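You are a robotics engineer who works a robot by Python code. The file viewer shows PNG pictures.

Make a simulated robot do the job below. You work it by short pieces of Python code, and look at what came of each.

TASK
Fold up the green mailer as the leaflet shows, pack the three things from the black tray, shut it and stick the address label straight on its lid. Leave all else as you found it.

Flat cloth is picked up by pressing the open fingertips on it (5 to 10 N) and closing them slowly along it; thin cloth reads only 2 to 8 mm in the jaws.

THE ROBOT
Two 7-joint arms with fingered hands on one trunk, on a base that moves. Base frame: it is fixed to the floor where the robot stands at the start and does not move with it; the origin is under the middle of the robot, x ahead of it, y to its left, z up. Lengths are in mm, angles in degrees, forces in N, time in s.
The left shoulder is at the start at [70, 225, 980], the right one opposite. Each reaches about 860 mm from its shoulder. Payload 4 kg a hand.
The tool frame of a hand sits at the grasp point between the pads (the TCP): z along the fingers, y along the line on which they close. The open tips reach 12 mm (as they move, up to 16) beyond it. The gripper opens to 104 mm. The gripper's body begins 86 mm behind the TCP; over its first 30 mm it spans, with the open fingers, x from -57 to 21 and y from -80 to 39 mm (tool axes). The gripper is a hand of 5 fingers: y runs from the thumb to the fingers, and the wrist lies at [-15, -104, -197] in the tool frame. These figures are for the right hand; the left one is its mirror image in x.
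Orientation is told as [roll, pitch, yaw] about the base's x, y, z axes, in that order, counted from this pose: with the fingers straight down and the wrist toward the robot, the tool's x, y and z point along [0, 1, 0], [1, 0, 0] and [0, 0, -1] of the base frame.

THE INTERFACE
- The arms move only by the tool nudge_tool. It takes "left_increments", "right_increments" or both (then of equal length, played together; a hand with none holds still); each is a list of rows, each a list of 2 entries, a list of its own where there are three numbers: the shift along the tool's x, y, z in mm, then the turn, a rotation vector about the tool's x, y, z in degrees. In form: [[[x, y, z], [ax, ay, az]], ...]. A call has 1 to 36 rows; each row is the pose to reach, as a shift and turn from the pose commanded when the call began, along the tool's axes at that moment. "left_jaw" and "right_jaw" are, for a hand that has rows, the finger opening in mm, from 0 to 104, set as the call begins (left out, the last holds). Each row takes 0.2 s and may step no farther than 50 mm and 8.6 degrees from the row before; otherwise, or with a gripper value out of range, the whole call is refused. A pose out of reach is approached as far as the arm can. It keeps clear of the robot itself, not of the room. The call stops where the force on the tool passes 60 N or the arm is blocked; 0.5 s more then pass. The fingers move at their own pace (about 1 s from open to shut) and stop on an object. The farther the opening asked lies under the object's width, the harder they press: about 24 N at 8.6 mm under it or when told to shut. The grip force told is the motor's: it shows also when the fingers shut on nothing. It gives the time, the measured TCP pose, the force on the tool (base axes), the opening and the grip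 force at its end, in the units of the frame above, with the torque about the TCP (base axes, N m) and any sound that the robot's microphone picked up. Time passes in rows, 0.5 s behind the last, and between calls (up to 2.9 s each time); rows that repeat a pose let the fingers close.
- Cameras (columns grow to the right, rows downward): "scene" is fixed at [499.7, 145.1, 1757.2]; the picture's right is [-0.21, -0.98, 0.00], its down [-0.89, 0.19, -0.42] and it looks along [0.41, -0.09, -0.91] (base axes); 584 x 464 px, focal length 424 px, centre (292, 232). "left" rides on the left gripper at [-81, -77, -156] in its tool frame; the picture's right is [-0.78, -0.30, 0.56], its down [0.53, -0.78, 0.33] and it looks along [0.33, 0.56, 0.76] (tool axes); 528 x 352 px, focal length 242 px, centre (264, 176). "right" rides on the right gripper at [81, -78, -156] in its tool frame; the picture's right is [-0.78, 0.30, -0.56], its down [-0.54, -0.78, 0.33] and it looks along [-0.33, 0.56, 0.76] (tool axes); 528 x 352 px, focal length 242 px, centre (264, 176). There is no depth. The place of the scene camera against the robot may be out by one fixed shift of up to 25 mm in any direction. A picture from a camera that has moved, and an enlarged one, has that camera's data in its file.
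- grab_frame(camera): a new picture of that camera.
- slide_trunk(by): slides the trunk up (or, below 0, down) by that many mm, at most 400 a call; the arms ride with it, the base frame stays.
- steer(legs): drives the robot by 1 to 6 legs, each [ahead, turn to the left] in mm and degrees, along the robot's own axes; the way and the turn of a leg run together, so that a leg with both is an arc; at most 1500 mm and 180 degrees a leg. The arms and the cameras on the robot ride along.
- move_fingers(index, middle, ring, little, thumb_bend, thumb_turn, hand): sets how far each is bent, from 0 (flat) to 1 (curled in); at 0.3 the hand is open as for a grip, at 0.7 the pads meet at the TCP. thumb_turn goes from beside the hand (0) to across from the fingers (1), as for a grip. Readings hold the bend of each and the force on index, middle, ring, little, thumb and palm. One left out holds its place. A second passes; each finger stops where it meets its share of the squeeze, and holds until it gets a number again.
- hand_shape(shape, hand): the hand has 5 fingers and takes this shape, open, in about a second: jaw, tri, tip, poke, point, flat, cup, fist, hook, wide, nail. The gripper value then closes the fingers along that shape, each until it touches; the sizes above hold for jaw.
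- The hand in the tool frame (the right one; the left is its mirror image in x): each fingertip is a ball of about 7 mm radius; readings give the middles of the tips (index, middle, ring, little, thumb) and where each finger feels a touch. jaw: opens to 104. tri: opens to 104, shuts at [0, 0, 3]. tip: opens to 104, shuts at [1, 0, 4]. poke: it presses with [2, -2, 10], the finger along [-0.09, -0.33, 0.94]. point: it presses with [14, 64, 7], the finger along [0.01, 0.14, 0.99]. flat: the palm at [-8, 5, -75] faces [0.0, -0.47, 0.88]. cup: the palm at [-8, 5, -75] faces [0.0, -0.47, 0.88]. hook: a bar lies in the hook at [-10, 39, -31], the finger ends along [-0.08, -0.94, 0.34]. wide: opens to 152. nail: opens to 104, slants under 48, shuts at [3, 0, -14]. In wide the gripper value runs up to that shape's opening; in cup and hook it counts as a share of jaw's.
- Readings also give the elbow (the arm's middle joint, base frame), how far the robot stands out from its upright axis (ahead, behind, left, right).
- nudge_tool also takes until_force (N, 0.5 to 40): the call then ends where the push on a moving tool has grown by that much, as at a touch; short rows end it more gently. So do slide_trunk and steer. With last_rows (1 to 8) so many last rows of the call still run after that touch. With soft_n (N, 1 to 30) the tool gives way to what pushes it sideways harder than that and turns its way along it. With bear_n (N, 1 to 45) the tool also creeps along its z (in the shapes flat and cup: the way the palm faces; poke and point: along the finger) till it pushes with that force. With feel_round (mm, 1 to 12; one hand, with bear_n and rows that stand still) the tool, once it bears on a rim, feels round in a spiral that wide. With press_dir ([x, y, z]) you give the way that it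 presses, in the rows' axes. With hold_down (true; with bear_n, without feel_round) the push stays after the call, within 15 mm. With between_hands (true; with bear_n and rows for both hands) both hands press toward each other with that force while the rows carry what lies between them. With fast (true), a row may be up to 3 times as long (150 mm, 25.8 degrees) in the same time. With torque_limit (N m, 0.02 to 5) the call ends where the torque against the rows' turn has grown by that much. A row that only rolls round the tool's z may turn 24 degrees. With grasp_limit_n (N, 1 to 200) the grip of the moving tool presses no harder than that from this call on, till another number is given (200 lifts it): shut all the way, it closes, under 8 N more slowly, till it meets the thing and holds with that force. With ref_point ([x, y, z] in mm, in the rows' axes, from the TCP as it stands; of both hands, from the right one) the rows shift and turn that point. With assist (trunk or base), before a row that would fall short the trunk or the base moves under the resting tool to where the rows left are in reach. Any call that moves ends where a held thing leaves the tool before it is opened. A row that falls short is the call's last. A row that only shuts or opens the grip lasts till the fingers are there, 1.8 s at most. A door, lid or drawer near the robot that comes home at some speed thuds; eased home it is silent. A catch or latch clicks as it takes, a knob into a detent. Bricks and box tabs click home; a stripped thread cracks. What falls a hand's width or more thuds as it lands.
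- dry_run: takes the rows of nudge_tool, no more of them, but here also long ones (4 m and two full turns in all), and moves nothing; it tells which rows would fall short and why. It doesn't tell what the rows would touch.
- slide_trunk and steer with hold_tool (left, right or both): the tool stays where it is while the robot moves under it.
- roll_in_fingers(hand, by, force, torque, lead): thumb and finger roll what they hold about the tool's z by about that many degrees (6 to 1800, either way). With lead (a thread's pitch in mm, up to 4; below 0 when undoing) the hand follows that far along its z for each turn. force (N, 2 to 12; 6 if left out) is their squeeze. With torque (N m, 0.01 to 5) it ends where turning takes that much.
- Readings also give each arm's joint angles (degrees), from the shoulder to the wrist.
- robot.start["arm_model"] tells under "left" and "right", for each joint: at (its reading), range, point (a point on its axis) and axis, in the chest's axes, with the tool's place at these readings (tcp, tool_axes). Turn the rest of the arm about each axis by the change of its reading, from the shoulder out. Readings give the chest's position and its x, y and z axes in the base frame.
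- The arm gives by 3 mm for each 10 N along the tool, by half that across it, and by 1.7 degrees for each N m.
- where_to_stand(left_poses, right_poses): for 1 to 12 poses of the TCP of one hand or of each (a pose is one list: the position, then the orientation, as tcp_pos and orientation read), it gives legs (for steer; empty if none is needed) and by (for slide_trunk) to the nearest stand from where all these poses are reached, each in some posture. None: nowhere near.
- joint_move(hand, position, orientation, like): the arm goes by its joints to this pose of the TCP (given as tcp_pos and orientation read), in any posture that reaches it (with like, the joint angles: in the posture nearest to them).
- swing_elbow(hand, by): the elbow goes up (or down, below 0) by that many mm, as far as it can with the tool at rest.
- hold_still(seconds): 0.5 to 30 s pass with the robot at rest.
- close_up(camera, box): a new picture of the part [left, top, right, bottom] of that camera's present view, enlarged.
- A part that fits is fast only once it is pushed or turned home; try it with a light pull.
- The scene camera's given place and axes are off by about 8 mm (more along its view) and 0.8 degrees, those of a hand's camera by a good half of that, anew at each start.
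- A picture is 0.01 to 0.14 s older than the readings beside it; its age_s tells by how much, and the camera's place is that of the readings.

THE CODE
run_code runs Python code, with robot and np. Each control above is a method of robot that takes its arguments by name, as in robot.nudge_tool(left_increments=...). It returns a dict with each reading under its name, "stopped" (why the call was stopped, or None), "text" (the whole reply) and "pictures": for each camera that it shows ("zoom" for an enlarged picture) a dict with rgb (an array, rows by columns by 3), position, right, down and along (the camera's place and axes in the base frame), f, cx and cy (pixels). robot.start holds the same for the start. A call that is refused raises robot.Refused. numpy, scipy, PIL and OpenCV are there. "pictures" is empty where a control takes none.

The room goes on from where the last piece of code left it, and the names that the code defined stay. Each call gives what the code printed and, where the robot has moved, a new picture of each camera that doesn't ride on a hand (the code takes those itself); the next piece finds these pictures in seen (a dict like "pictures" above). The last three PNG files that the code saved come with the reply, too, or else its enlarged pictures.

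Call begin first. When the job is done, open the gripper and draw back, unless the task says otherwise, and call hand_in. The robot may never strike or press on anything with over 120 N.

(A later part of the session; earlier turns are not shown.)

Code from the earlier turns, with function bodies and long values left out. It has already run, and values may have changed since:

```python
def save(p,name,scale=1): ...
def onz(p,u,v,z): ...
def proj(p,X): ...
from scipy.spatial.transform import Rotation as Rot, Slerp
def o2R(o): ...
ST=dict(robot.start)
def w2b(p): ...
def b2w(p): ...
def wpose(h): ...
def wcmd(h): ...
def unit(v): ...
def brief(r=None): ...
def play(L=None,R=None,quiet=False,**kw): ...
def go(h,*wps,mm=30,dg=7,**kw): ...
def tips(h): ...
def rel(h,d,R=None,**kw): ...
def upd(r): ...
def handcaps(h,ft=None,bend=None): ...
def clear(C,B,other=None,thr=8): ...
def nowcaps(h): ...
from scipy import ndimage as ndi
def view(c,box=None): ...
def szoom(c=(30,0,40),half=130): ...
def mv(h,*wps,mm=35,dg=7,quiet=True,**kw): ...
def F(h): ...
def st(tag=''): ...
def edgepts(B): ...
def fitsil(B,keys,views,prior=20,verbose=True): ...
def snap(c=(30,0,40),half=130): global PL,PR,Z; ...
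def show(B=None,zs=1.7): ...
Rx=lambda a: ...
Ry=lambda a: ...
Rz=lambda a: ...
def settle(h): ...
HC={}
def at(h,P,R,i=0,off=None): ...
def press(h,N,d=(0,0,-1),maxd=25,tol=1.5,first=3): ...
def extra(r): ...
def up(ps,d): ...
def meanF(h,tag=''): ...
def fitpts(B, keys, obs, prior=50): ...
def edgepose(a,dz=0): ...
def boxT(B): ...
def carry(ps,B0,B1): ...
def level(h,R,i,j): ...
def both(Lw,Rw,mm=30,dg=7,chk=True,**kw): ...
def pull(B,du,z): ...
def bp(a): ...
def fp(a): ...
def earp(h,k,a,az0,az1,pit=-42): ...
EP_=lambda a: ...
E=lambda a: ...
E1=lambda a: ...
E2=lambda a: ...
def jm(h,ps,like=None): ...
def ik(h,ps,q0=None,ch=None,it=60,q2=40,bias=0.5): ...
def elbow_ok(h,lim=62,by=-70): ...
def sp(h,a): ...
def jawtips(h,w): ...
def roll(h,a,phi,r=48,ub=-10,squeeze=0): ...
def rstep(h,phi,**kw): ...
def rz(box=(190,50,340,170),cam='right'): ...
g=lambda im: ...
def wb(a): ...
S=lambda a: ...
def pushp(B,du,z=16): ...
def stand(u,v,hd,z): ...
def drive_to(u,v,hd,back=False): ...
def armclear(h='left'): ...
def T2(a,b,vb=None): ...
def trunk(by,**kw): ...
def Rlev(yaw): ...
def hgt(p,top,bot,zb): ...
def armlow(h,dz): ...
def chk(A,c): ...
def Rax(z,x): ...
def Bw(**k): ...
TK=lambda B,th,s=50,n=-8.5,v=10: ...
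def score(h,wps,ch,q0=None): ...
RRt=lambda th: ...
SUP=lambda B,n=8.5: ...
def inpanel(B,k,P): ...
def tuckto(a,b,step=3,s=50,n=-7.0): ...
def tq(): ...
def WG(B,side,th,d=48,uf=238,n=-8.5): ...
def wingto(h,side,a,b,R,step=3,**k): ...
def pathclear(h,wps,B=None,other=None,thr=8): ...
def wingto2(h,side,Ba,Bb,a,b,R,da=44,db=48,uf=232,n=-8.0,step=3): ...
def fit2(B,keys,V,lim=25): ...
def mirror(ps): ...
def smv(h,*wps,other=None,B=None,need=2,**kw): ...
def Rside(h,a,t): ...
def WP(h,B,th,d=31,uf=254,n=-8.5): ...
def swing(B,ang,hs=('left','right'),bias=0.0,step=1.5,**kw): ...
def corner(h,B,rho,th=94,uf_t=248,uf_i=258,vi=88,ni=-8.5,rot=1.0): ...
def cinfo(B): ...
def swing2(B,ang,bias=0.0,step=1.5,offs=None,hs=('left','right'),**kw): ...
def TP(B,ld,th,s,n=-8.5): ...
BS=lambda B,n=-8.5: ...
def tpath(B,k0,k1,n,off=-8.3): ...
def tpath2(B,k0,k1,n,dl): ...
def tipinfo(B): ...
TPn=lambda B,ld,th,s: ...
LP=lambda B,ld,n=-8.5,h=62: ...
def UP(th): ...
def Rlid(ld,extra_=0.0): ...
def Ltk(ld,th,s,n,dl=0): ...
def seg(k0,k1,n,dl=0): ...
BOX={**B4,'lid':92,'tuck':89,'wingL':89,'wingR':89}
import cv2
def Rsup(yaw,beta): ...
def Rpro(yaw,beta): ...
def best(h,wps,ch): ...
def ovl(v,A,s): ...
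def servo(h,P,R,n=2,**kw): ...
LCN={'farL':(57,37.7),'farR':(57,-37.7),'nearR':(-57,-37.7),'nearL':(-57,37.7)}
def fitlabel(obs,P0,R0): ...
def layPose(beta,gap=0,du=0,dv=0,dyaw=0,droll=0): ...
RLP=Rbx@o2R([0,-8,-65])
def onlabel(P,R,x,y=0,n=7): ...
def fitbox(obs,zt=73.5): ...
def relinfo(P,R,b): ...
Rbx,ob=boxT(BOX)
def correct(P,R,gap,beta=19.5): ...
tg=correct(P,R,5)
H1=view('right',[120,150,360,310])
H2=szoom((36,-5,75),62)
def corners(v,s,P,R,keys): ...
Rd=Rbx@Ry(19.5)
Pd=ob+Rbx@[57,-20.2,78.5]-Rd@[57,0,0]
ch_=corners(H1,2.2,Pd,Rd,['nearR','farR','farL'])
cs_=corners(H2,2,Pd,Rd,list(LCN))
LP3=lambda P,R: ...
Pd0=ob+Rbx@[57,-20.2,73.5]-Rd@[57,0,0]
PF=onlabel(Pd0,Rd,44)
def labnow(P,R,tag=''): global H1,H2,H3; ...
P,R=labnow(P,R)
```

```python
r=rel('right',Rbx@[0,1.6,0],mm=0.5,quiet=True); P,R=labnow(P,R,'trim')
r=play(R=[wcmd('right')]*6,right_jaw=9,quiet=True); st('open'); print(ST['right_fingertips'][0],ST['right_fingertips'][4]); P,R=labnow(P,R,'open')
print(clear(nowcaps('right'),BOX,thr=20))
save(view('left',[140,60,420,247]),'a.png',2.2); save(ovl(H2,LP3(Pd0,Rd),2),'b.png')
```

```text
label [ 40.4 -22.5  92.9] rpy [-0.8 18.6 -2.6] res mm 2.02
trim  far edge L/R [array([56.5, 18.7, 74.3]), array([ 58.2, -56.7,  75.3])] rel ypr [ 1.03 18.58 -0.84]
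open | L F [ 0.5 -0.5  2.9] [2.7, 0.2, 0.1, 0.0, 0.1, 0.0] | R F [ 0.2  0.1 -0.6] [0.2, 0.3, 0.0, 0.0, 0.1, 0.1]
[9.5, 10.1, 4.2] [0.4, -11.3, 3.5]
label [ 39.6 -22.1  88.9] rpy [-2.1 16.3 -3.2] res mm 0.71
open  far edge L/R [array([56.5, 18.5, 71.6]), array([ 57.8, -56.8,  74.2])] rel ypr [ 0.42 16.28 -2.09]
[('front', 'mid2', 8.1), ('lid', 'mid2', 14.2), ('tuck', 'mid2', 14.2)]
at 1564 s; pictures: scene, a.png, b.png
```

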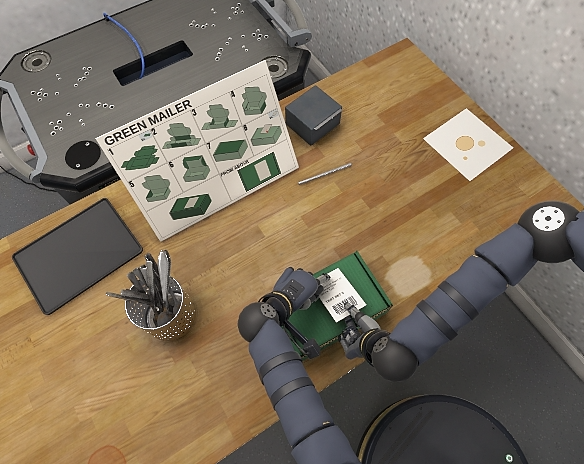

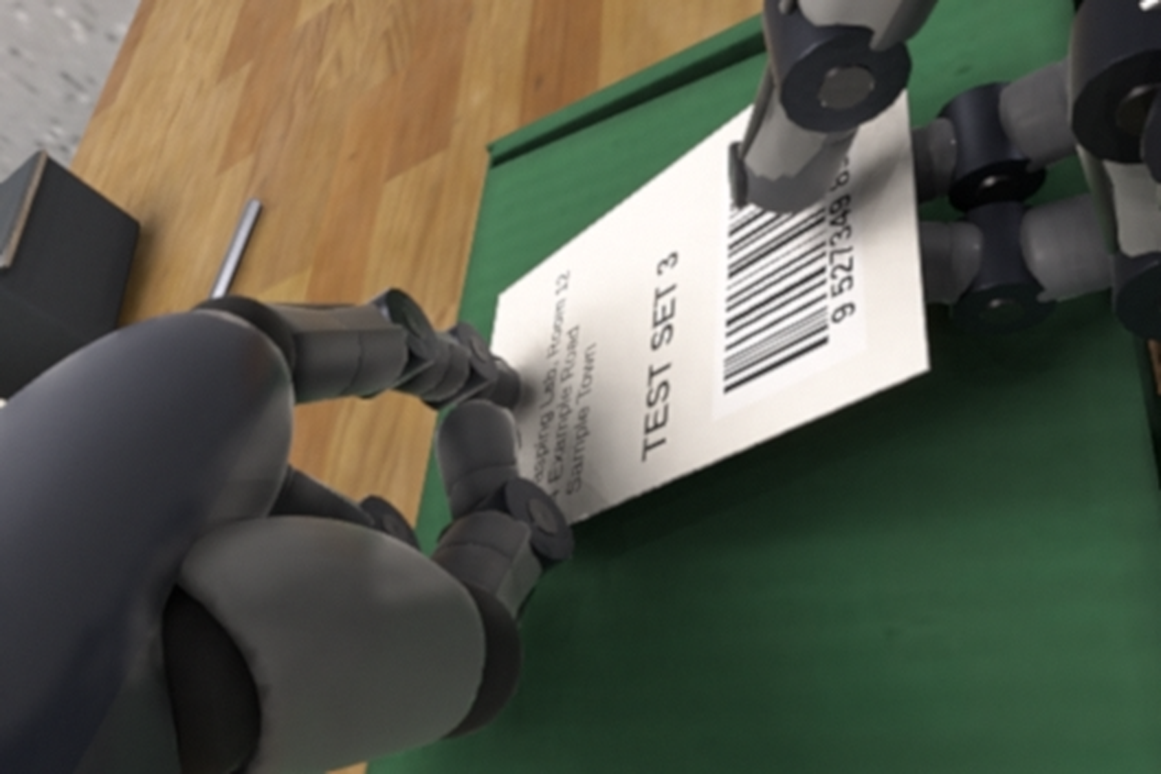

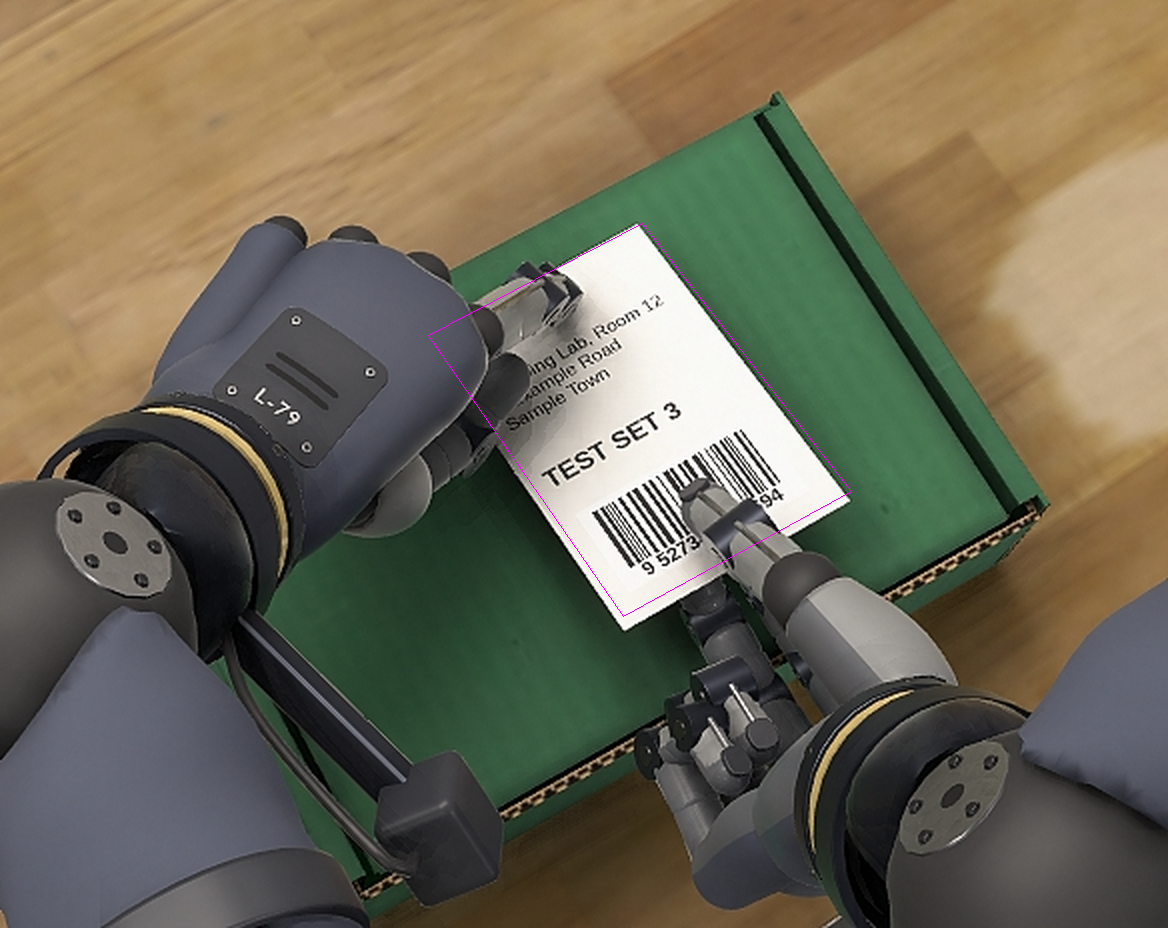

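```python
HC['right']=handcaps('right'); pr,Rr_=wcmd('right'); pl,Rl_=wcmd('left')
wr=[(pr+Rbx@[a,0,b],Rr_) for a,b in[(-5,-1.5),(-11,-5),(-18,-9),(-26,-11),(-34,-11)]]
wl=[(pl+[0,0,-b],Rl_) for b in(0,0.3,0.8,1.6,2.0)]
c=pathclear('right',wr,thr=15)
if c>2:
    r=both(wl,wr,mm=2.0); st('out')
    r=rel('right',Rbx@[-40,-10,25],mm=12,quiet=True); st()
Rf=Rbx@Ry(-2); Pf=ob+Rbx@[0,-20.2,71.5]
H2=szoom((36,-5,75),62); save(view('left',[140,60,460,273]),'a.png',2.2); save(ovl(H2,LP3(Pf,Rf),2),'b.png')
```

```text
right path [(1.5, 'front', 'mid3'), (4.4, 'front', 'mid2'), (7.6, 'lid', 'mid3'), (7.6, 'tuck', 'mid3'), (10.5, 'lid', 'mid2')]
at 1564 s; pictures: a.png, b.png
```

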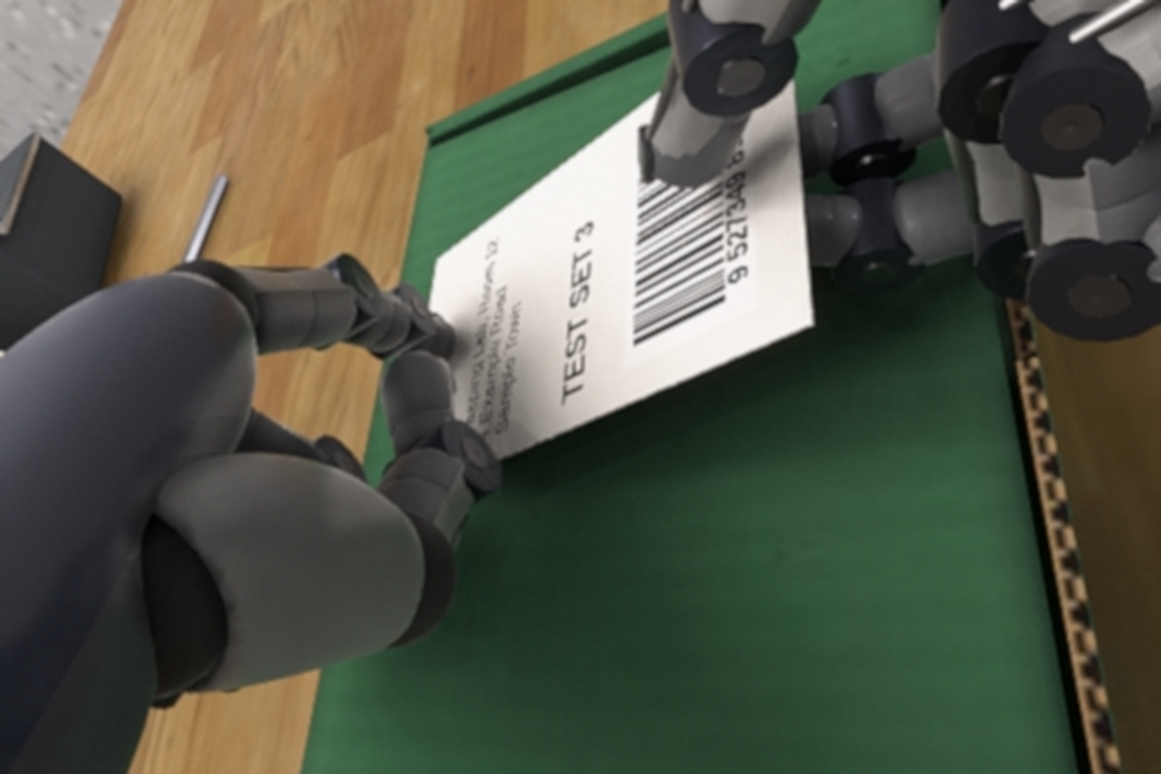

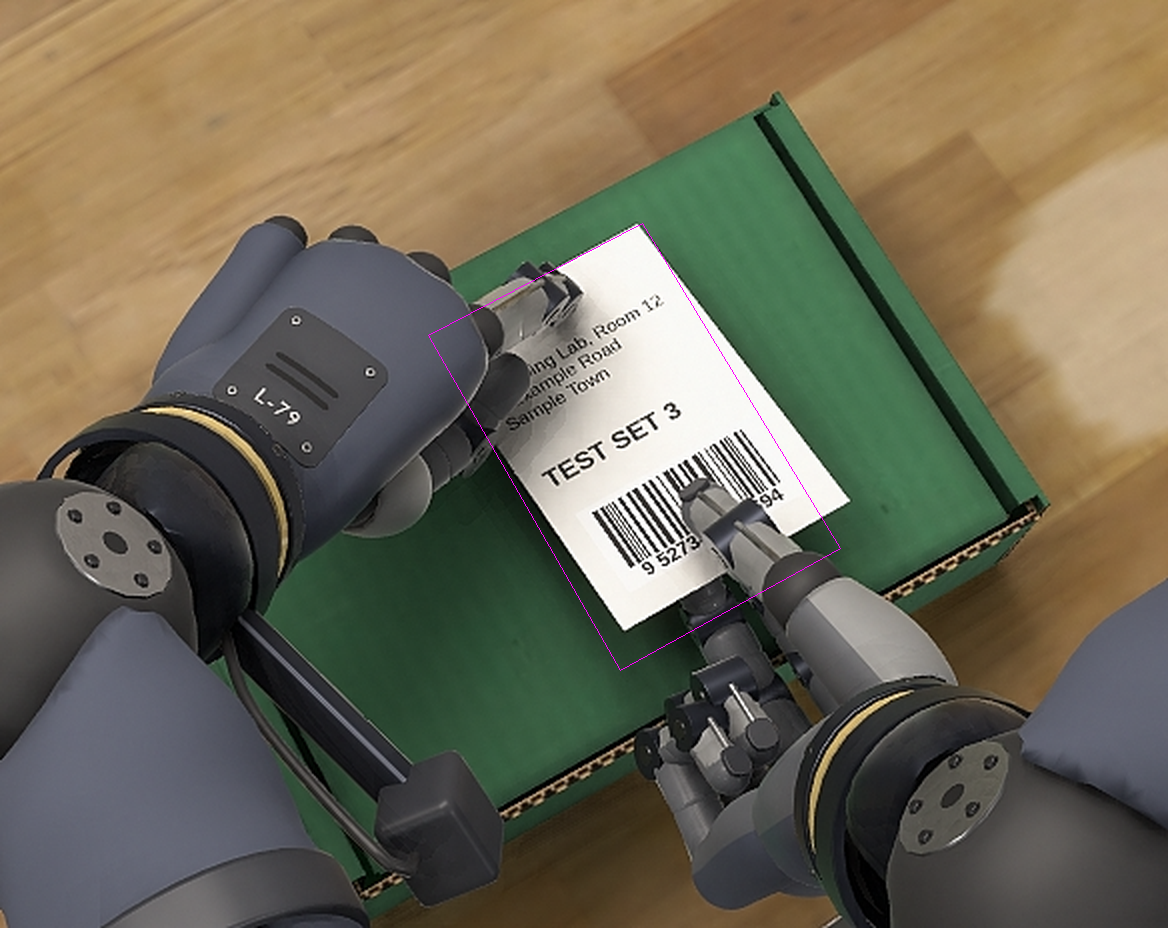

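```python
wr=[(pr+Rbx@[a,0,b],Rr_) for a,b in[(-5,-1.0),(-11,-3),(-18,-5),(-26,-6),(-36,-6)]]
c=pathclear('right',wr,thr=15)
if c>4:
    r=both(wl,wr,mm=2.0); st('out')
    r=rel('right',Rbx@[-40,-10,25],mm=12,quiet=True); st()
H2=szoom((36,-5,75),62); save(view('left',[140,60,460,273]),'a.png',2.2); save(ovl(H2,LP3(Pf,Rf),2),'b.png')
```

```text
right path [(6.2, 'front', 'idx2'), (6.3, 'front', 'mid2'), (6.5, 'front', 'mid3'), (12.4, 'lid', 'mid2'), (12.4, 'lid', 'mid3')]
out | L F [-0.1 -0.2  0.4] [0.5, 0.1, 0.0, 0.1, 0.0, 0.0] | R F [-0.5  0.5 -0.9] [0.1, 0.0, 0.0, 0.0, 0.0, 0.1]
 | L F [ 0.6 -0.4  1. ] [0.8, 0.0, 0.0, 0.0, 0.1, 0.1] | R F [-0.6  0.  -0.3] [0.0, 0.0, 0.1, 0.0, 0.0, 0.0]
at 1570 s; pictures: scene, a.png, b.png
```

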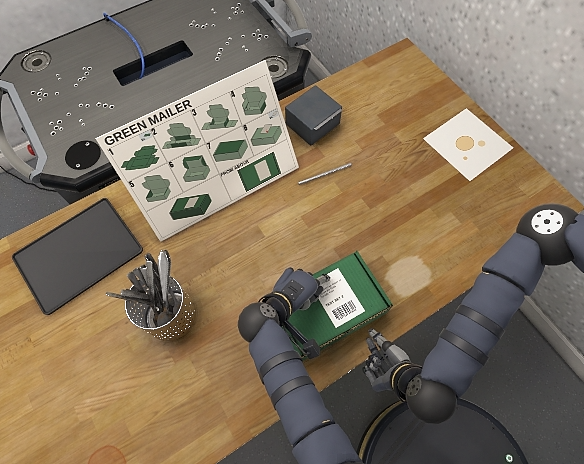

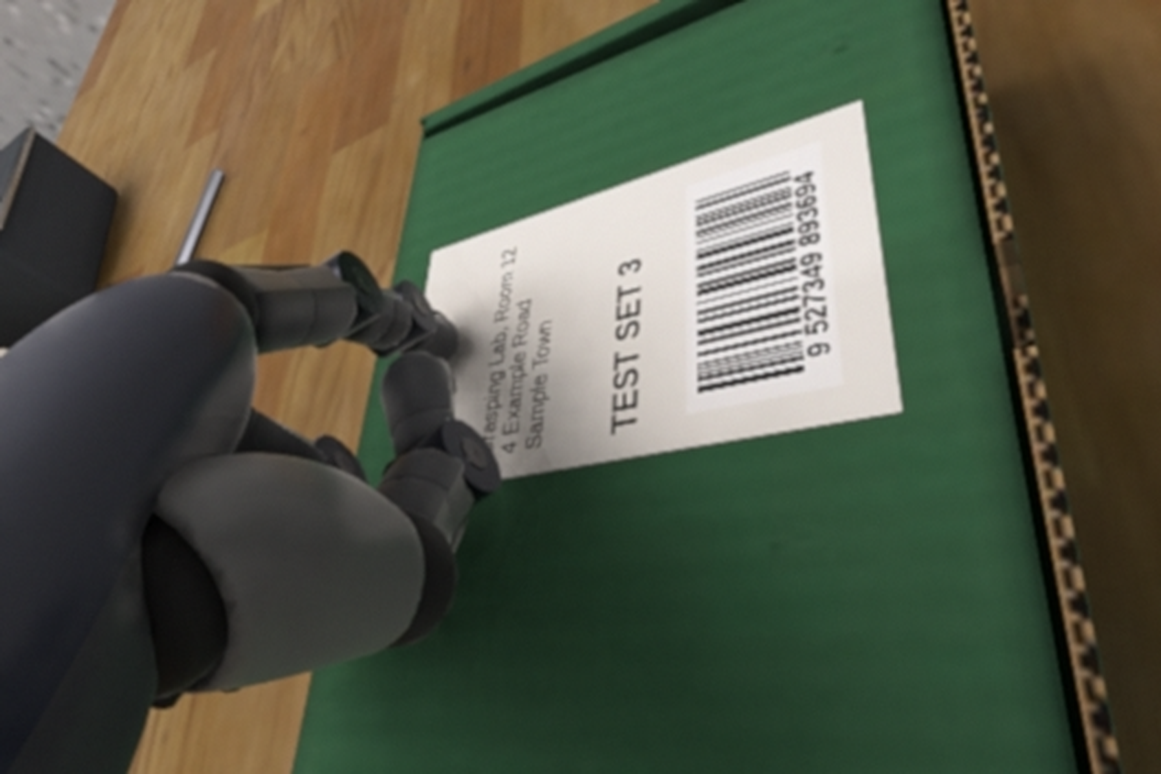

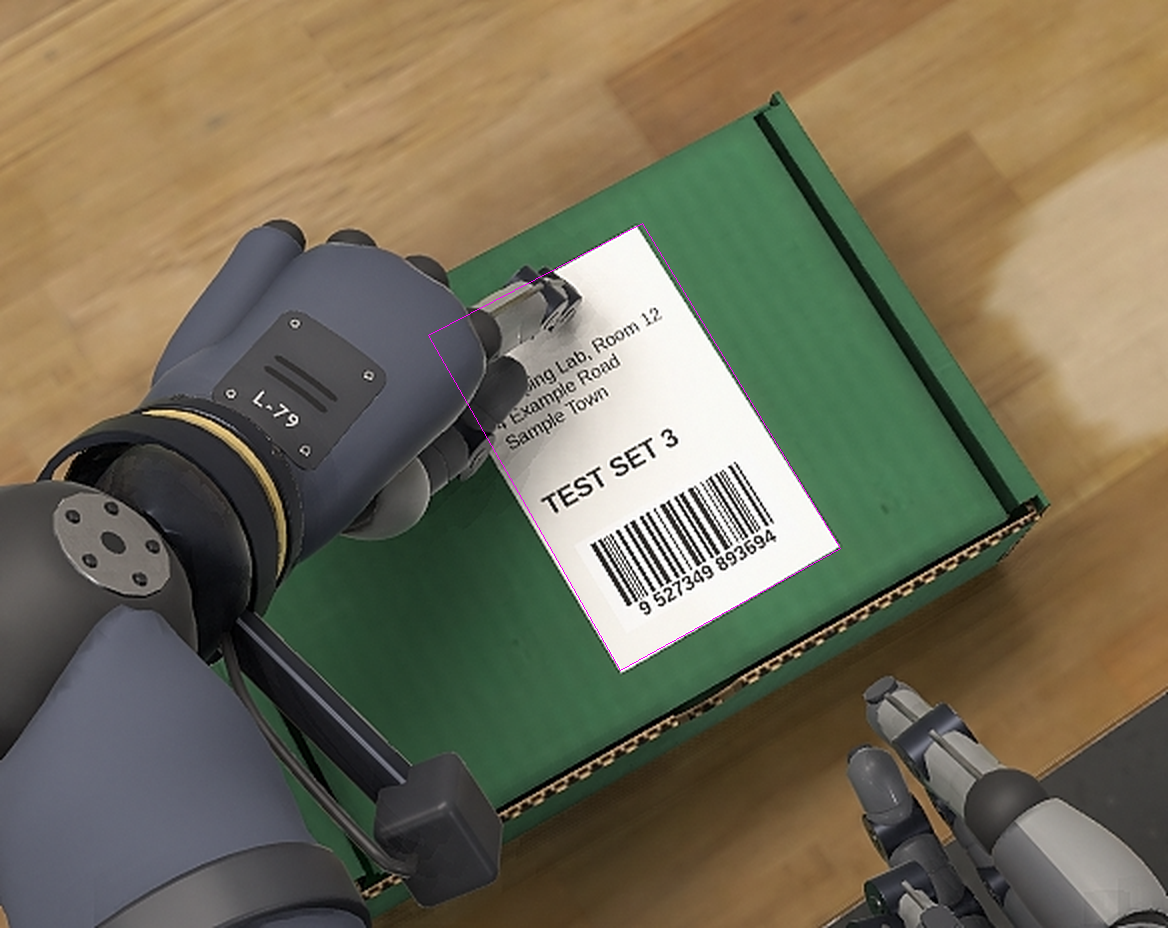

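```python
r=rel('left',[0,0,14],mm=2,quiet=True)
pr,Rr_=wcmd('right'); r=mv('right',(pr+[-20,-130,70],Rr_),mm=25)
RLP=Rbx@o2R([0,2,-65]); settle('left')
def dab(x,y,N=9,hold=1.0):
    Pq=Pf+Rf@[x,y,7]
    r=mv('left',at('left',Pq+[0,0,12],RLP),mm=14); r=go('left',at('left',Pq+[0,0,4],RLP),mm=4,quiet=True)
    r=rel('left',[0,0,-14],mm=1.0,until_force=4,quiet=True)
    for k in range(6):
        play(L=[wcmd('left')]*3,quiet=True); f=F('left')[2]
        if f>N-1: break
        rel('left',[0,0,-min((N-f)*0.5,3)],mm=1,quiet=True)
    r=upd(robot.hold_still(seconds=hold)); extra(r); print((x,y),np.round(F('left'),1),ST['left_finger forces'],tips('left')[0].round(1))
    r=go('left',(wcmd('left')[0]+[0,0,8],RLP),(wcmd('left')[0]+[0,0,16],RLP),mm=3,quiet=True)
dab(0,0,9,2.5)
def labflat(tag=''):
    v=szoom((36,-5,75),62); c=corners(v,2,Pf,Rf,list(LCN)); 
    A={k:b2w(onz(v,q[0]/2,q[1]/2,750.5+71.5+LCN[k][0]*0.035)) for k,q in c.items()}; print(tag,{k:np.round(Rbx.T@(a-ob),1)[:2] for k,a in A.items()}); return v
v=labflat('after centre'); save(ovl(v,LP3(Pf,Rf),2),'b.png')
```

```text
(0, 0) [-0.4  0.6  9.1] [8.9, 0.0, 0.0, 0.0, 0.0, 0.0] [ 37.9 -23.7  75.9]
after centre {'farL': array([55.8, 19.5]), 'farR': array([ 57.3, -56. ]), 'nearR': array([-56.4, -58.1]), 'nearL': array([-57.7,  17.9])}
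at 1588 s; pictures: scene, b.png
```

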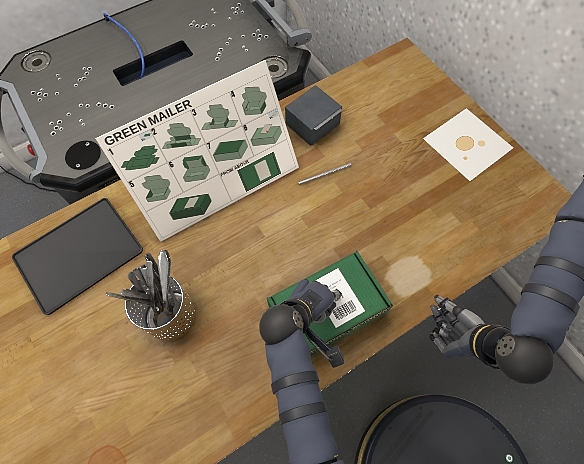

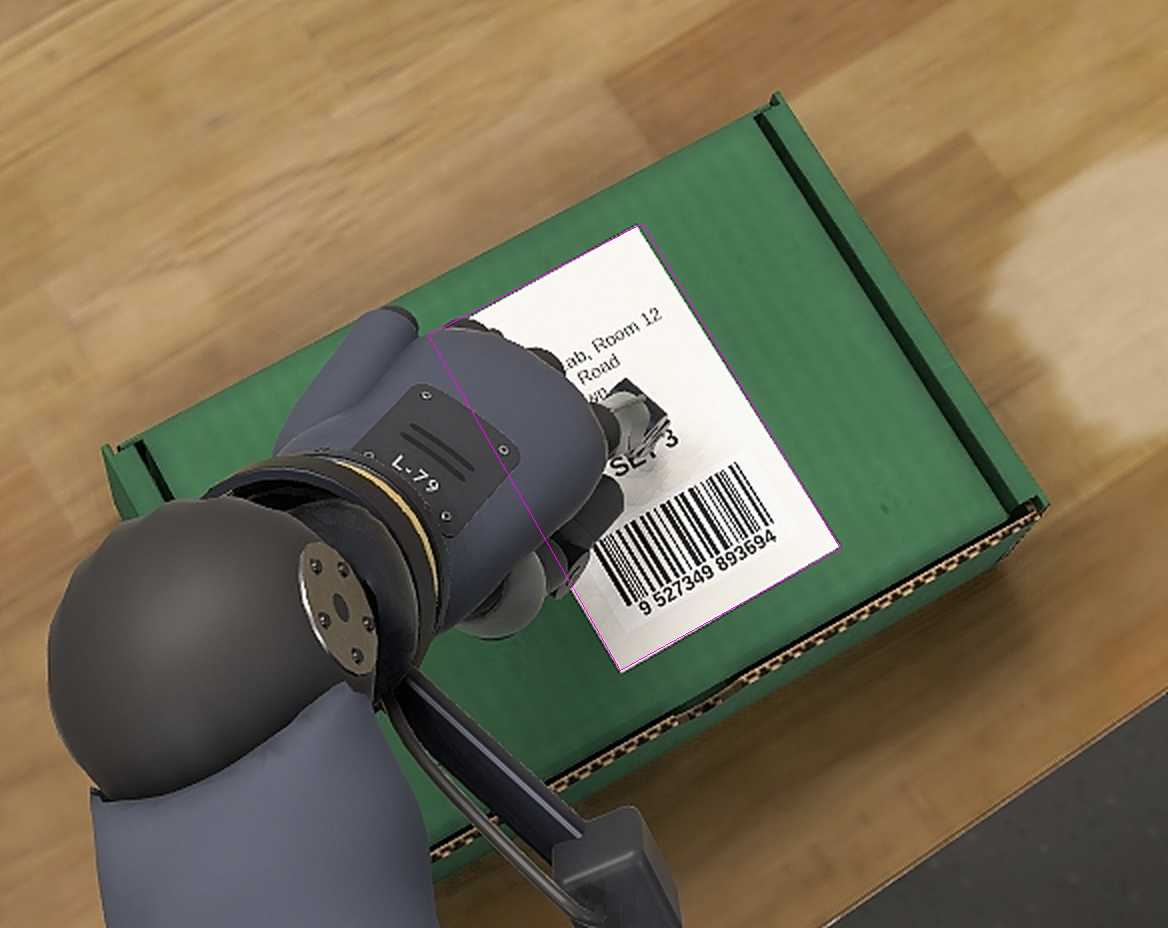

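```python
print(BOX, Pf, Rf)
brief()
```

```text
{'u': 38.4, 'v': -2.4, 'yaw': -3.65, 'z': 1.5, 'front': 90.1, 'back': 90.2, 'lid': 92, 'wingR': 89, 'wingL': 89, 'tuck': 89, 'feR': 90, 'beR': 90, 'beL': 90, 'feL': 90, 'sideL': 90, 'brL': 90, 'inL': 90, 'sideR': 90, 'brR': 90, 'inR': 90} [ 37.11 -22.56  71.5 ] [[ 1.    0.06 -0.03]
 [-0.06  1.    0.  ]
 [ 0.03  0.    1.  ]]
L p=[25.7 40.9 88.8] o=[ -0.2   2.1 -68.5] F=[-0.1  0.1 -0.2] ff=[0.0, 0.0, 0.1, 0.0, 0.0, 0.0] w=95.5 q=[ 43  10 -45  58  64 -66 -58]
R p=[-102.3 -152.8  194.1] o=[  0.3  64.  175.3] F=[-0.4  0.5  0.2] ff=[0.0, 0.0, 0.1, 0.0, 0.1, 0.0] w=8.7 q=[  71   31 -111  129   35  -93  -55]
at 1588 s; pictures: none, as the robot has not moved
```

```python
for (x,y) in [(0,-26),(45,-26),(45,0)]:
    dab(x,y)
v=szoom((36,-5,75),70); save(v,'a.png',2)
brief()
```

```text
(0, -26) [-1.6  2.2  8.1] [8.5, 0.1, 0.0, 0.0, 0.0, 0.0] [ 36.5 -47.2  76.2]
(45, -26) [0.1 2.8 8.2] [7.9, 0.0, 0.1, 0.0, 0.1, 0.1] [ 79.8 -54.4  77.5]
(45, 0) [-1.2  0.6  7.7] [7.5, 0.0, 0.0, 0.0, 0.0, 0.0] [ 81.6 -28.4  77.3]
L p=[70.9 38.  90.7] o=[  0.1   1.9 -68.9] F=[ 0.2 -0.1  0. ] ff=[0.1, 0.1, 0.1, 0.0, 0.0, 0.0] w=95.8 q=[ 52   2 -48  37  70 -63 -68]
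R p=[-101.6 -152.6  194.6] o=[  0.3  64.  175.3] F=[-0.3  0.6 -0.2] ff=[0.0, 0.0, 0.0, 0.0, 0.0, 0.0] w=8.7 q=[  71   31 -112  128   34  -93  -55]
at 1622 s; pictures: scene, a.png
```

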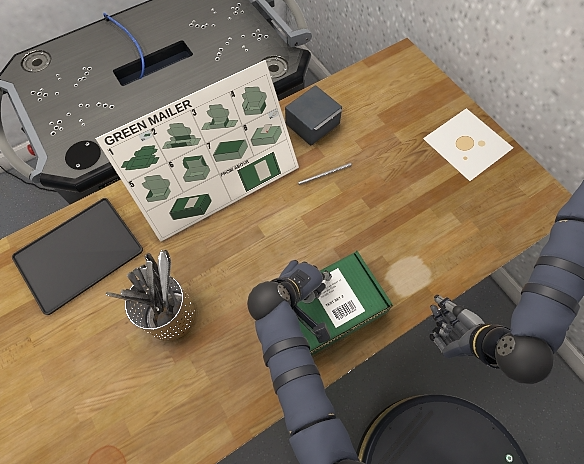

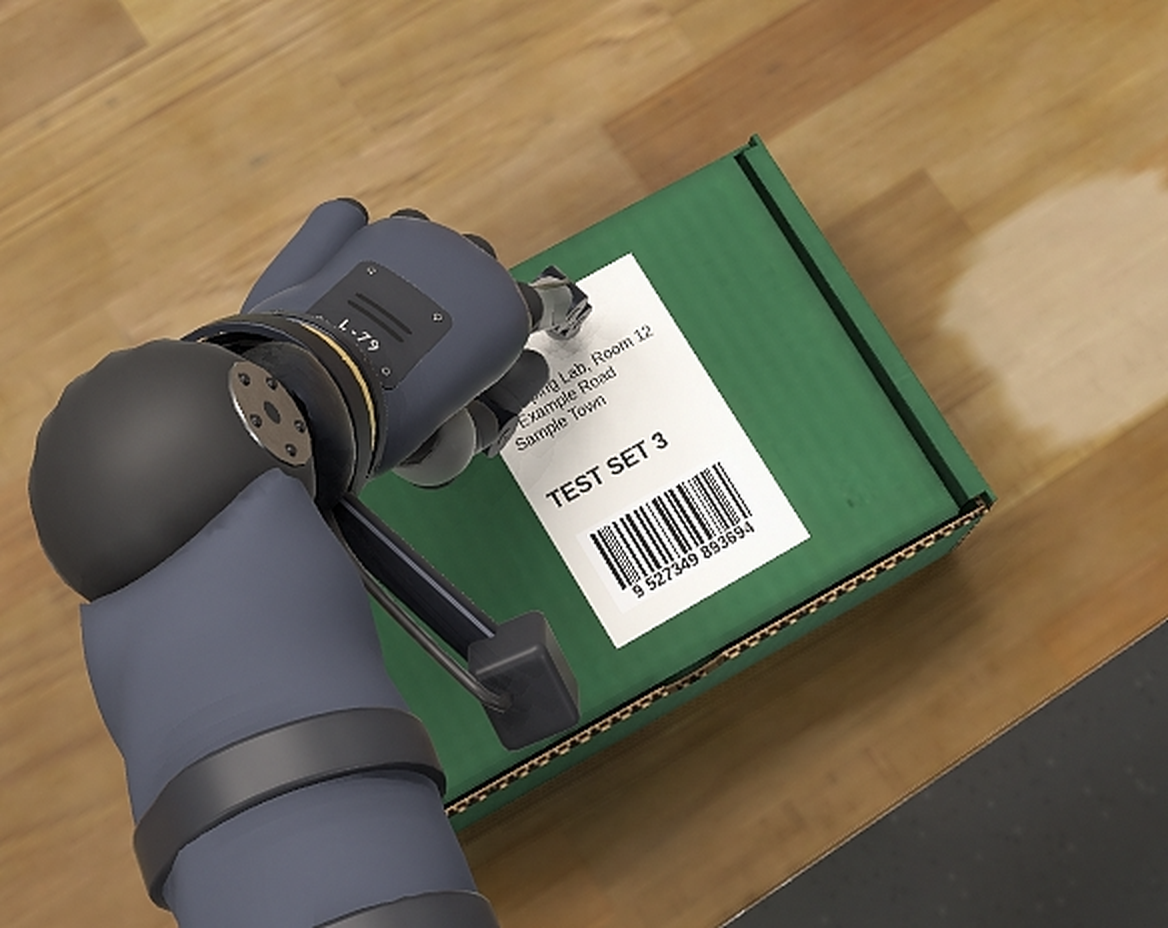

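```python
for (x,y) in [(45,26),(0,26),(-45,26),(-45,0),(-45,-26)]:
    dab(x,y)
v=szoom((36,-5,75),70); save(v,'a.png',2)
brief()
```

```text
(45, 26) [-2.1  1.6  8. ] [8.0, 0.1, 0.1, 0.0, 0.1, 0.1] [85.4 -3.3 78.3]
(0, 26) [-1.8  2.   8.9] [9.0, 0.1, 0.0, 0.0, 0.0, 0.0] [38.   2.7 76.5]
(-45, 26) [-2.3  1.1  8.6] [8.8, 0.1, 0.2, 0.1, 0.0, 0.0] [-7.1  5.5 74.1]
(-45, 0) [-0.5  0.2  8.3] [8.2, 0.1, 0.1, 0.0, 0.0, 0.1] [ -9.5 -19.6  75.2]
(-45, -26) [-1.8  1.9  8.5] [8.7, 0.0, 0.0, 0.0, 0.1, 0.0] [ -9.8 -46.9  76.4]
L p=[-17.7  16.2  87.7] o=[ -0.1   2.4 -68.4] F=[ 0.1 -0.3  0.1] ff=[0.0, 0.0, 0.0, 0.0, 0.0, 0.0] w=0.0 q=[ 37  14 -49  72  61 -65 -48]
R p=[-101.9 -153.6  194.7] o=[  0.3  64.1 175.3] F=[ 0.4 -0.5 -0.5] ff=[0.0, 0.1, 0.0, 0.0, 0.0, 0.0] w=8.7 q=[  71   31 -112  128   34  -93  -55]
at 1677 s; pictures: scene, a.png
```

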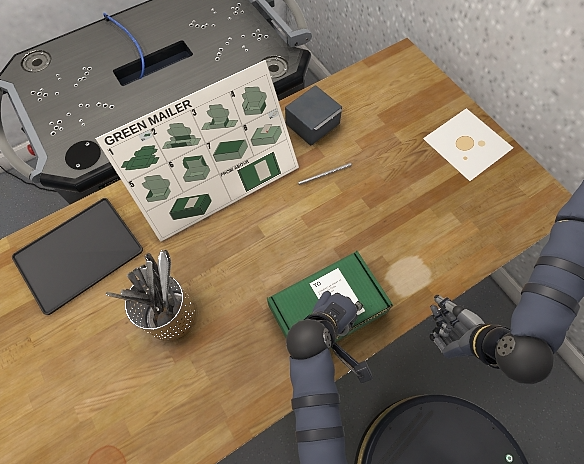

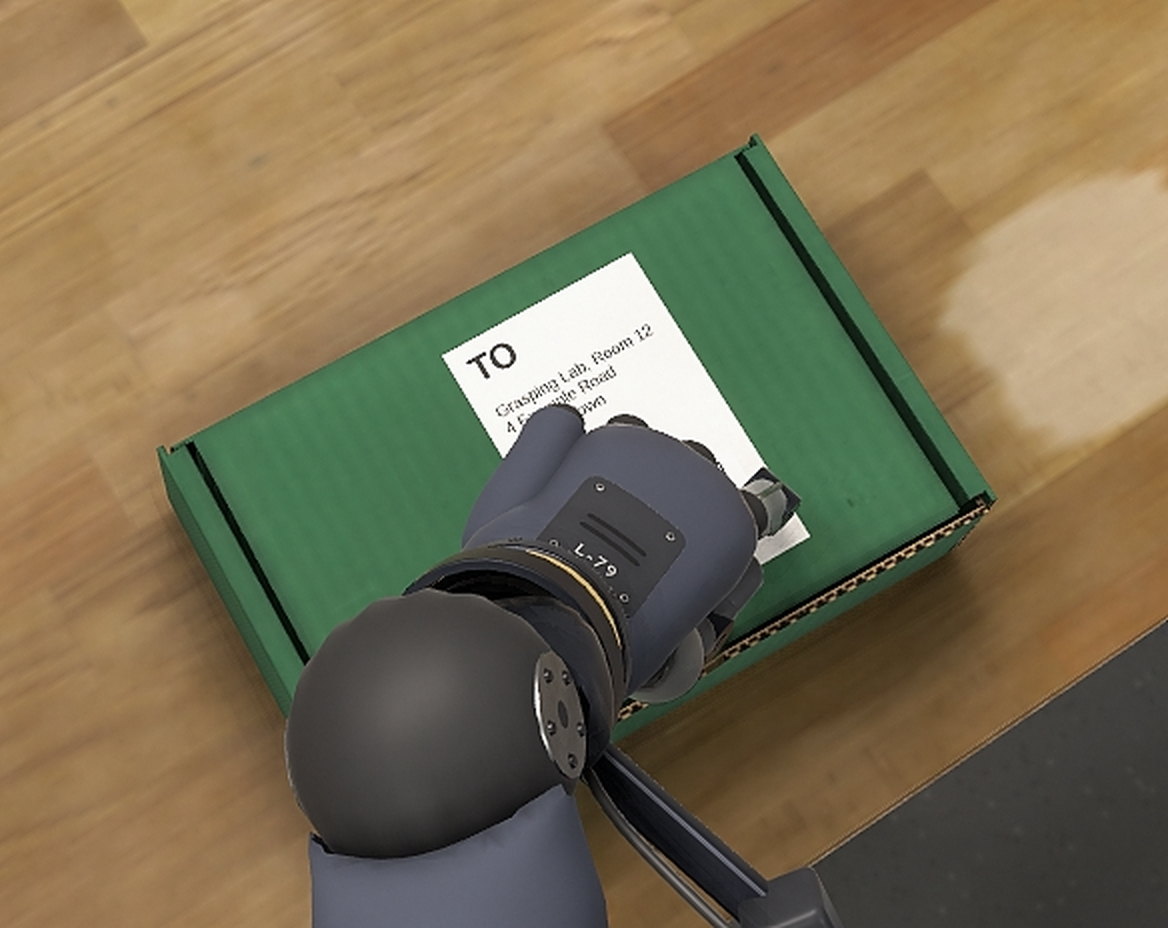

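```python
va=szoom((36,-5,75),62)
Pq=Pf+Rf@[-35,-10,7]
r=mv('left',at('left',Pq+[0,0,12],RLP),mm=14); r=go('left',at('left',Pq+[0,0,3],RLP),mm=4,quiet=True)
r=rel('left',[0,0,-10],mm=0.5,until_force=0.9,quiet=True)
r=upd(robot.hold_still(seconds=0.6)); print(np.round(F('left'),2),ST['left_finger forces'],tips('left')[0].round(1))
for k in range(5):
    r=rel('left',Rf@[0,1.2,0],mm=0.6,quiet=True); play(L=[wcmd('left')]*3,quiet=True)
    print(np.round(F('left'),2),ST['left_finger forces'],tips('left')[0].round(1))
r=go('left',(wcmd('left')[0]+[0,0,8],RLP),(wcmd('left')[0]+[0,0,18],RLP),mm=3,quiet=True)
vb=szoom((36,-5,75),62)
d=np.abs(va['rgb'].astype(int)-vb['rgb'].astype(int)).clip(0,255).astype(np.uint8)
save(np.hstack([vb['rgb'],(d.astype(int)*3).clip(0,255).astype(np.uint8)]),'a.png',1.5)
brief()
```

```text
[-0.18  0.15  1.61] [1.2, 0.1, 0.1, 0.0, 0.1, 0.0] [  0.9 -28.6  77.2]
[-0.05 -0.35  1.65] [1.8, 0.1, 0.1, 0.0, 0.1, 0.0] [  0.3 -28.5  76.1]
[-0.45 -0.61  1.33] [1.4, 0.0, 0.0, 0.0, 0.0, 0.0] [  1.9 -28.6  76.6]
[-0.79 -0.92  2.55] [2.0, 0.1, 0.1, 0.0, 0.0, 0.0] [  2.6 -28.1  75.5]
[ 0.23 -0.13  2.73] [2.5, 0.0, 0.1, 0.1, 0.0, 0.0] [  1.7 -25.   75.1]
[ 0.5  -0.32  2.87] [2.7, 0.0, 0.0, 0.0, 0.0, 0.0] [  1.3 -23.6  75. ]
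L p=[-7.8 39.6 96.1] o=[ -0.    2.  -68.4] F=[ 0.5  0.3 -0.6] ff=[0.0, 0.0, 0.1, 0.1, 0.0, 0.0] w=95.9 q=[ 38  15 -48  71  64 -66 -52]
R p=[-101.9 -153.6  194.5] o=[  0.3  64.  175.3] F=[ 1.5 -0.   0.2] ff=[0.1, 0.0, 0.0, 0.0, 0.1, 0.0] w=8.7 q=[  71   31 -112  128   34  -93  -55]
at 1692 s; pictures: scene, a.png
```

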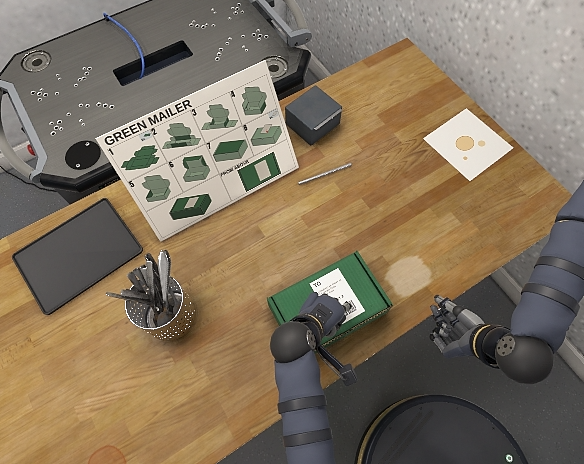

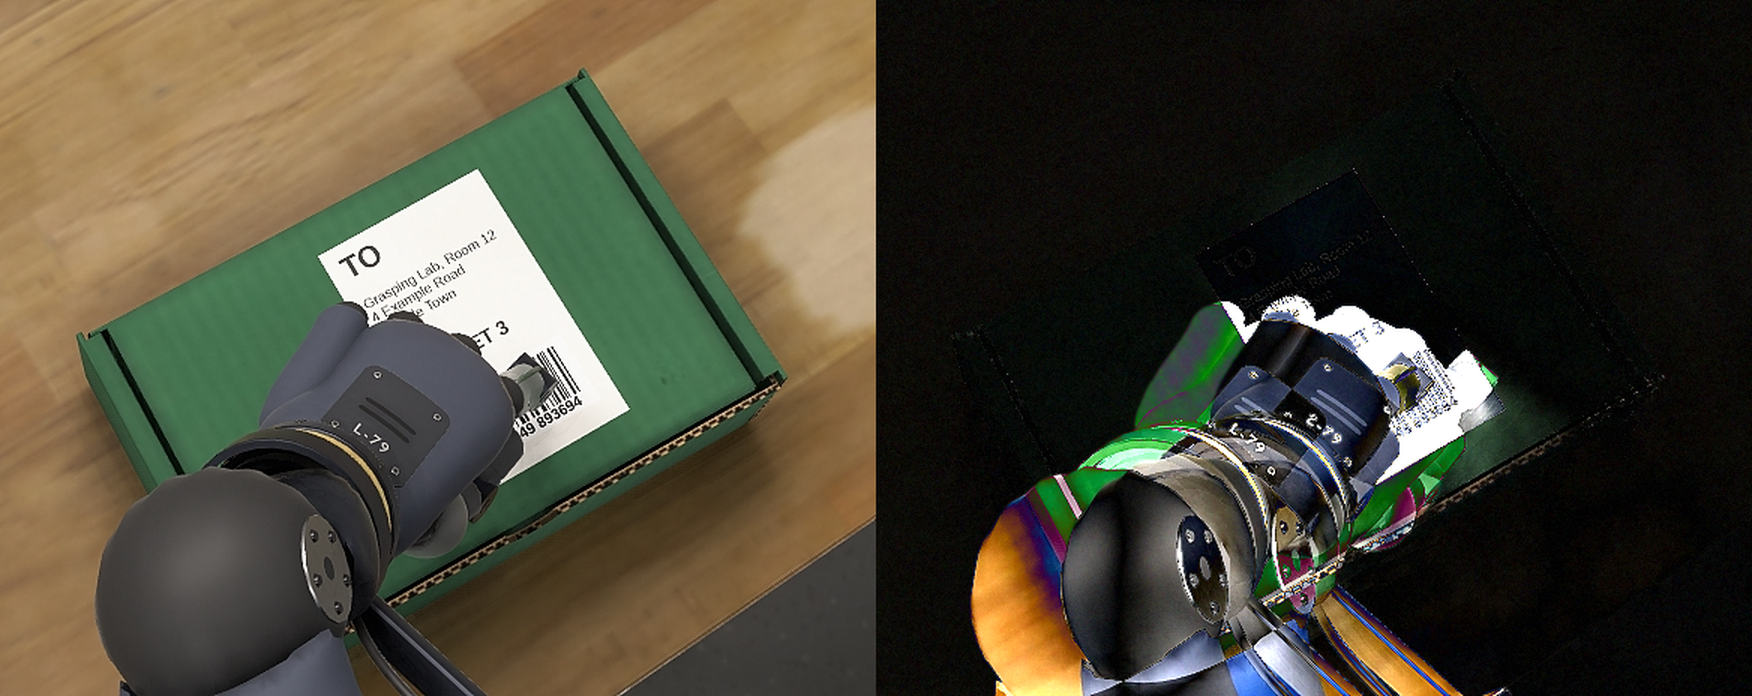

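```python
print(LCN)
for (x,y) in [(-22,-26),(-22,0),(-22,26),(22,26),(22,0),(22,-26)]:
    dab(x,y,N=8,hold=0.6)
v=szoom((36,-5,75),70); save(v,'a.png',1.5)
brief()
```

```text
{'farL': (57, 37.7), 'farR': (57, -37.7), 'nearR': (-57, -37.7), 'nearL': (-57, 37.7)}
(-22, -26) [-1.2  1.9  8. ] [7.9, 0.0, 0.0, 0.0, 0.0, 0.1] [ 14.5 -46.   74.9]
(-22, 0) [-0.8  2.   6.9] [7.1, 0.0, 0.0, 0.0, 0.0, 0.0] [ 13.5 -23.5  74.8]
(-22, 26) [-1.1  1.4  8.3] [8.7, 0.0, 0.1, 0.0, 0.0, 0.0] [17.7  3.7 77.4]
(22, 26) [-1.6  2.5  7.8] [8.0, 0.1, 0.1, 0.0, 0.0, 0.1] [58.8  1.5 76.8]
(22, 0) [-1.7  0.4  8.1] [8.2, 0.0, 0.0, 0.1, 0.0, 0.0] [ 57.2 -25.1  77.6]
(22, -26) [-1.2  2.4  8. ] [8.0, 0.1, 0.0, 0.1, 0.0, 0.1] [ 56.1 -48.6  76.3]
L p=[45.9 15.4 89.8] o=[ -0.3   2.4 -68.7] F=[ 0.1 -0.8  0.7] ff=[0.1, 0.0, 0.1, 0.0, 0.0, 0.0] w=0.0 q=[ 46   4 -46  49  63 -65 -60]
R p=[-102.2 -152.2  193.4] o=[  0.3  64.1 175.3] F=[-0.5 -0.7 -0.4] ff=[0.1, 0.1, 0.0, 0.1, 0.0, 0.0] w=8.7 q=[  71   31 -112  128   34  -93  -55]
at 1761 s; pictures: scene, a.png
```

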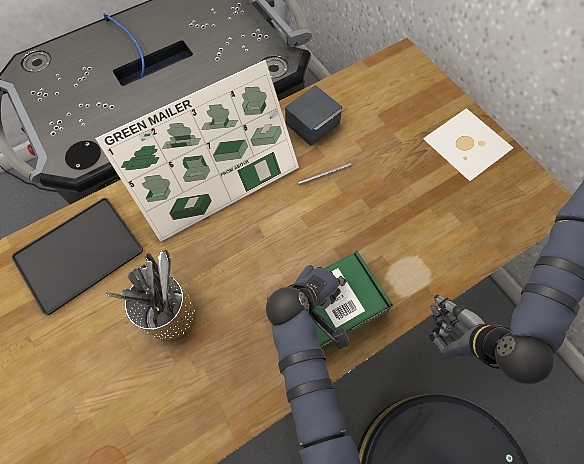

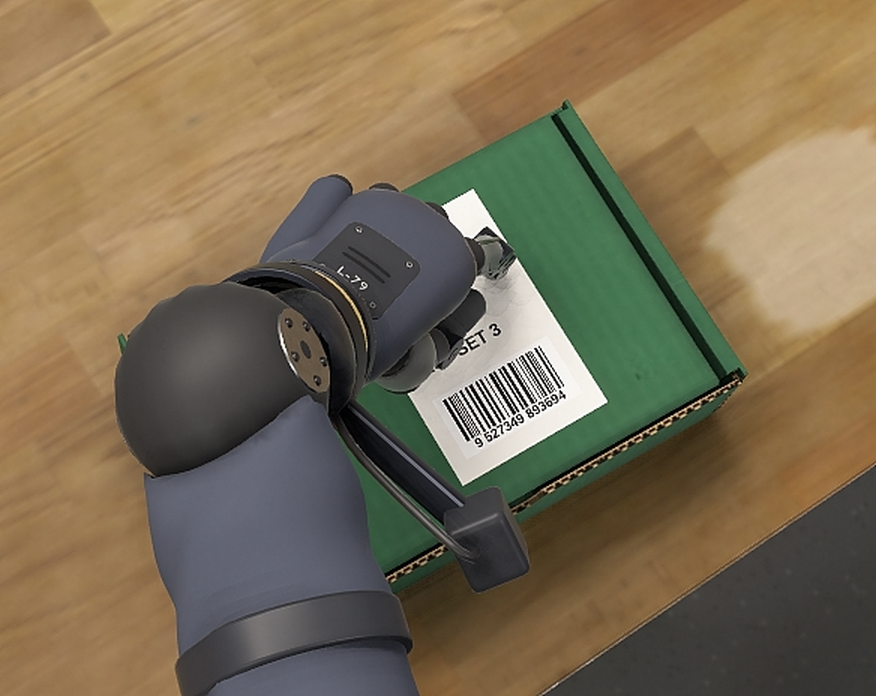

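```python
r=rel('left',[0,0,90],mm=15)
p,R=wcmd('left')
r=mv('left',(np.array([-70,170,215.]),R),mm=20)
brief()
v=labflat('final'); save(v,'a.png',2)
z=view('scene',[195,80,305,230]); save(z,'b.png',2.5)
zl=view('left'); save(zl,'c.png',2)
```

```text
L p=[ 45.1  17.  180.1] o=[ -0.3   2.4 -68.7] F=[-0.   0.8  0.1] ff=[0.1, 0.0, 0.0, 0.0, 0.0, 0.1] w=0.0 q=[ 49   8 -45  64  63 -75 -49]
R p=[-102.3 -152.2  193.4] o=[  0.3  64.1 175.3] F=[-1.  -0.1  0. ] ff=[0.1, 0.1, 0.0, 0.0, 0.1, 0.0] w=8.7 q=[  71   31 -112  128   34  -93  -55]
L p=[-69.5 169.5 215.1] o=[ -0.3   2.2 -68.7] F=[-0.3  0.9  0.4] ff=[0.1, 0.0, 0.0, 0.0, 0.0, 0.1] w=0.0 q=[ 36  36 -33  94  75 -84 -49]
R p=[-102.  -152.3  193.2] o=[  0.3  64.  175.3] F=[-0.1  0.4 -0.1] ff=[0.1, 0.0, 0.0, 0.0, 0.0, 0.0] w=8.7 q=[  71   31 -112  128   34  -93  -55]
final {'farL': array([56. , 19.7]), 'farR': array([ 57.6, -56.3]), 'nearR': array([-56. , -58.4]), 'nearL': array([-57.5,  17.5])}
at 1765 s; pictures: scene, a.png, b.png, c.png
```

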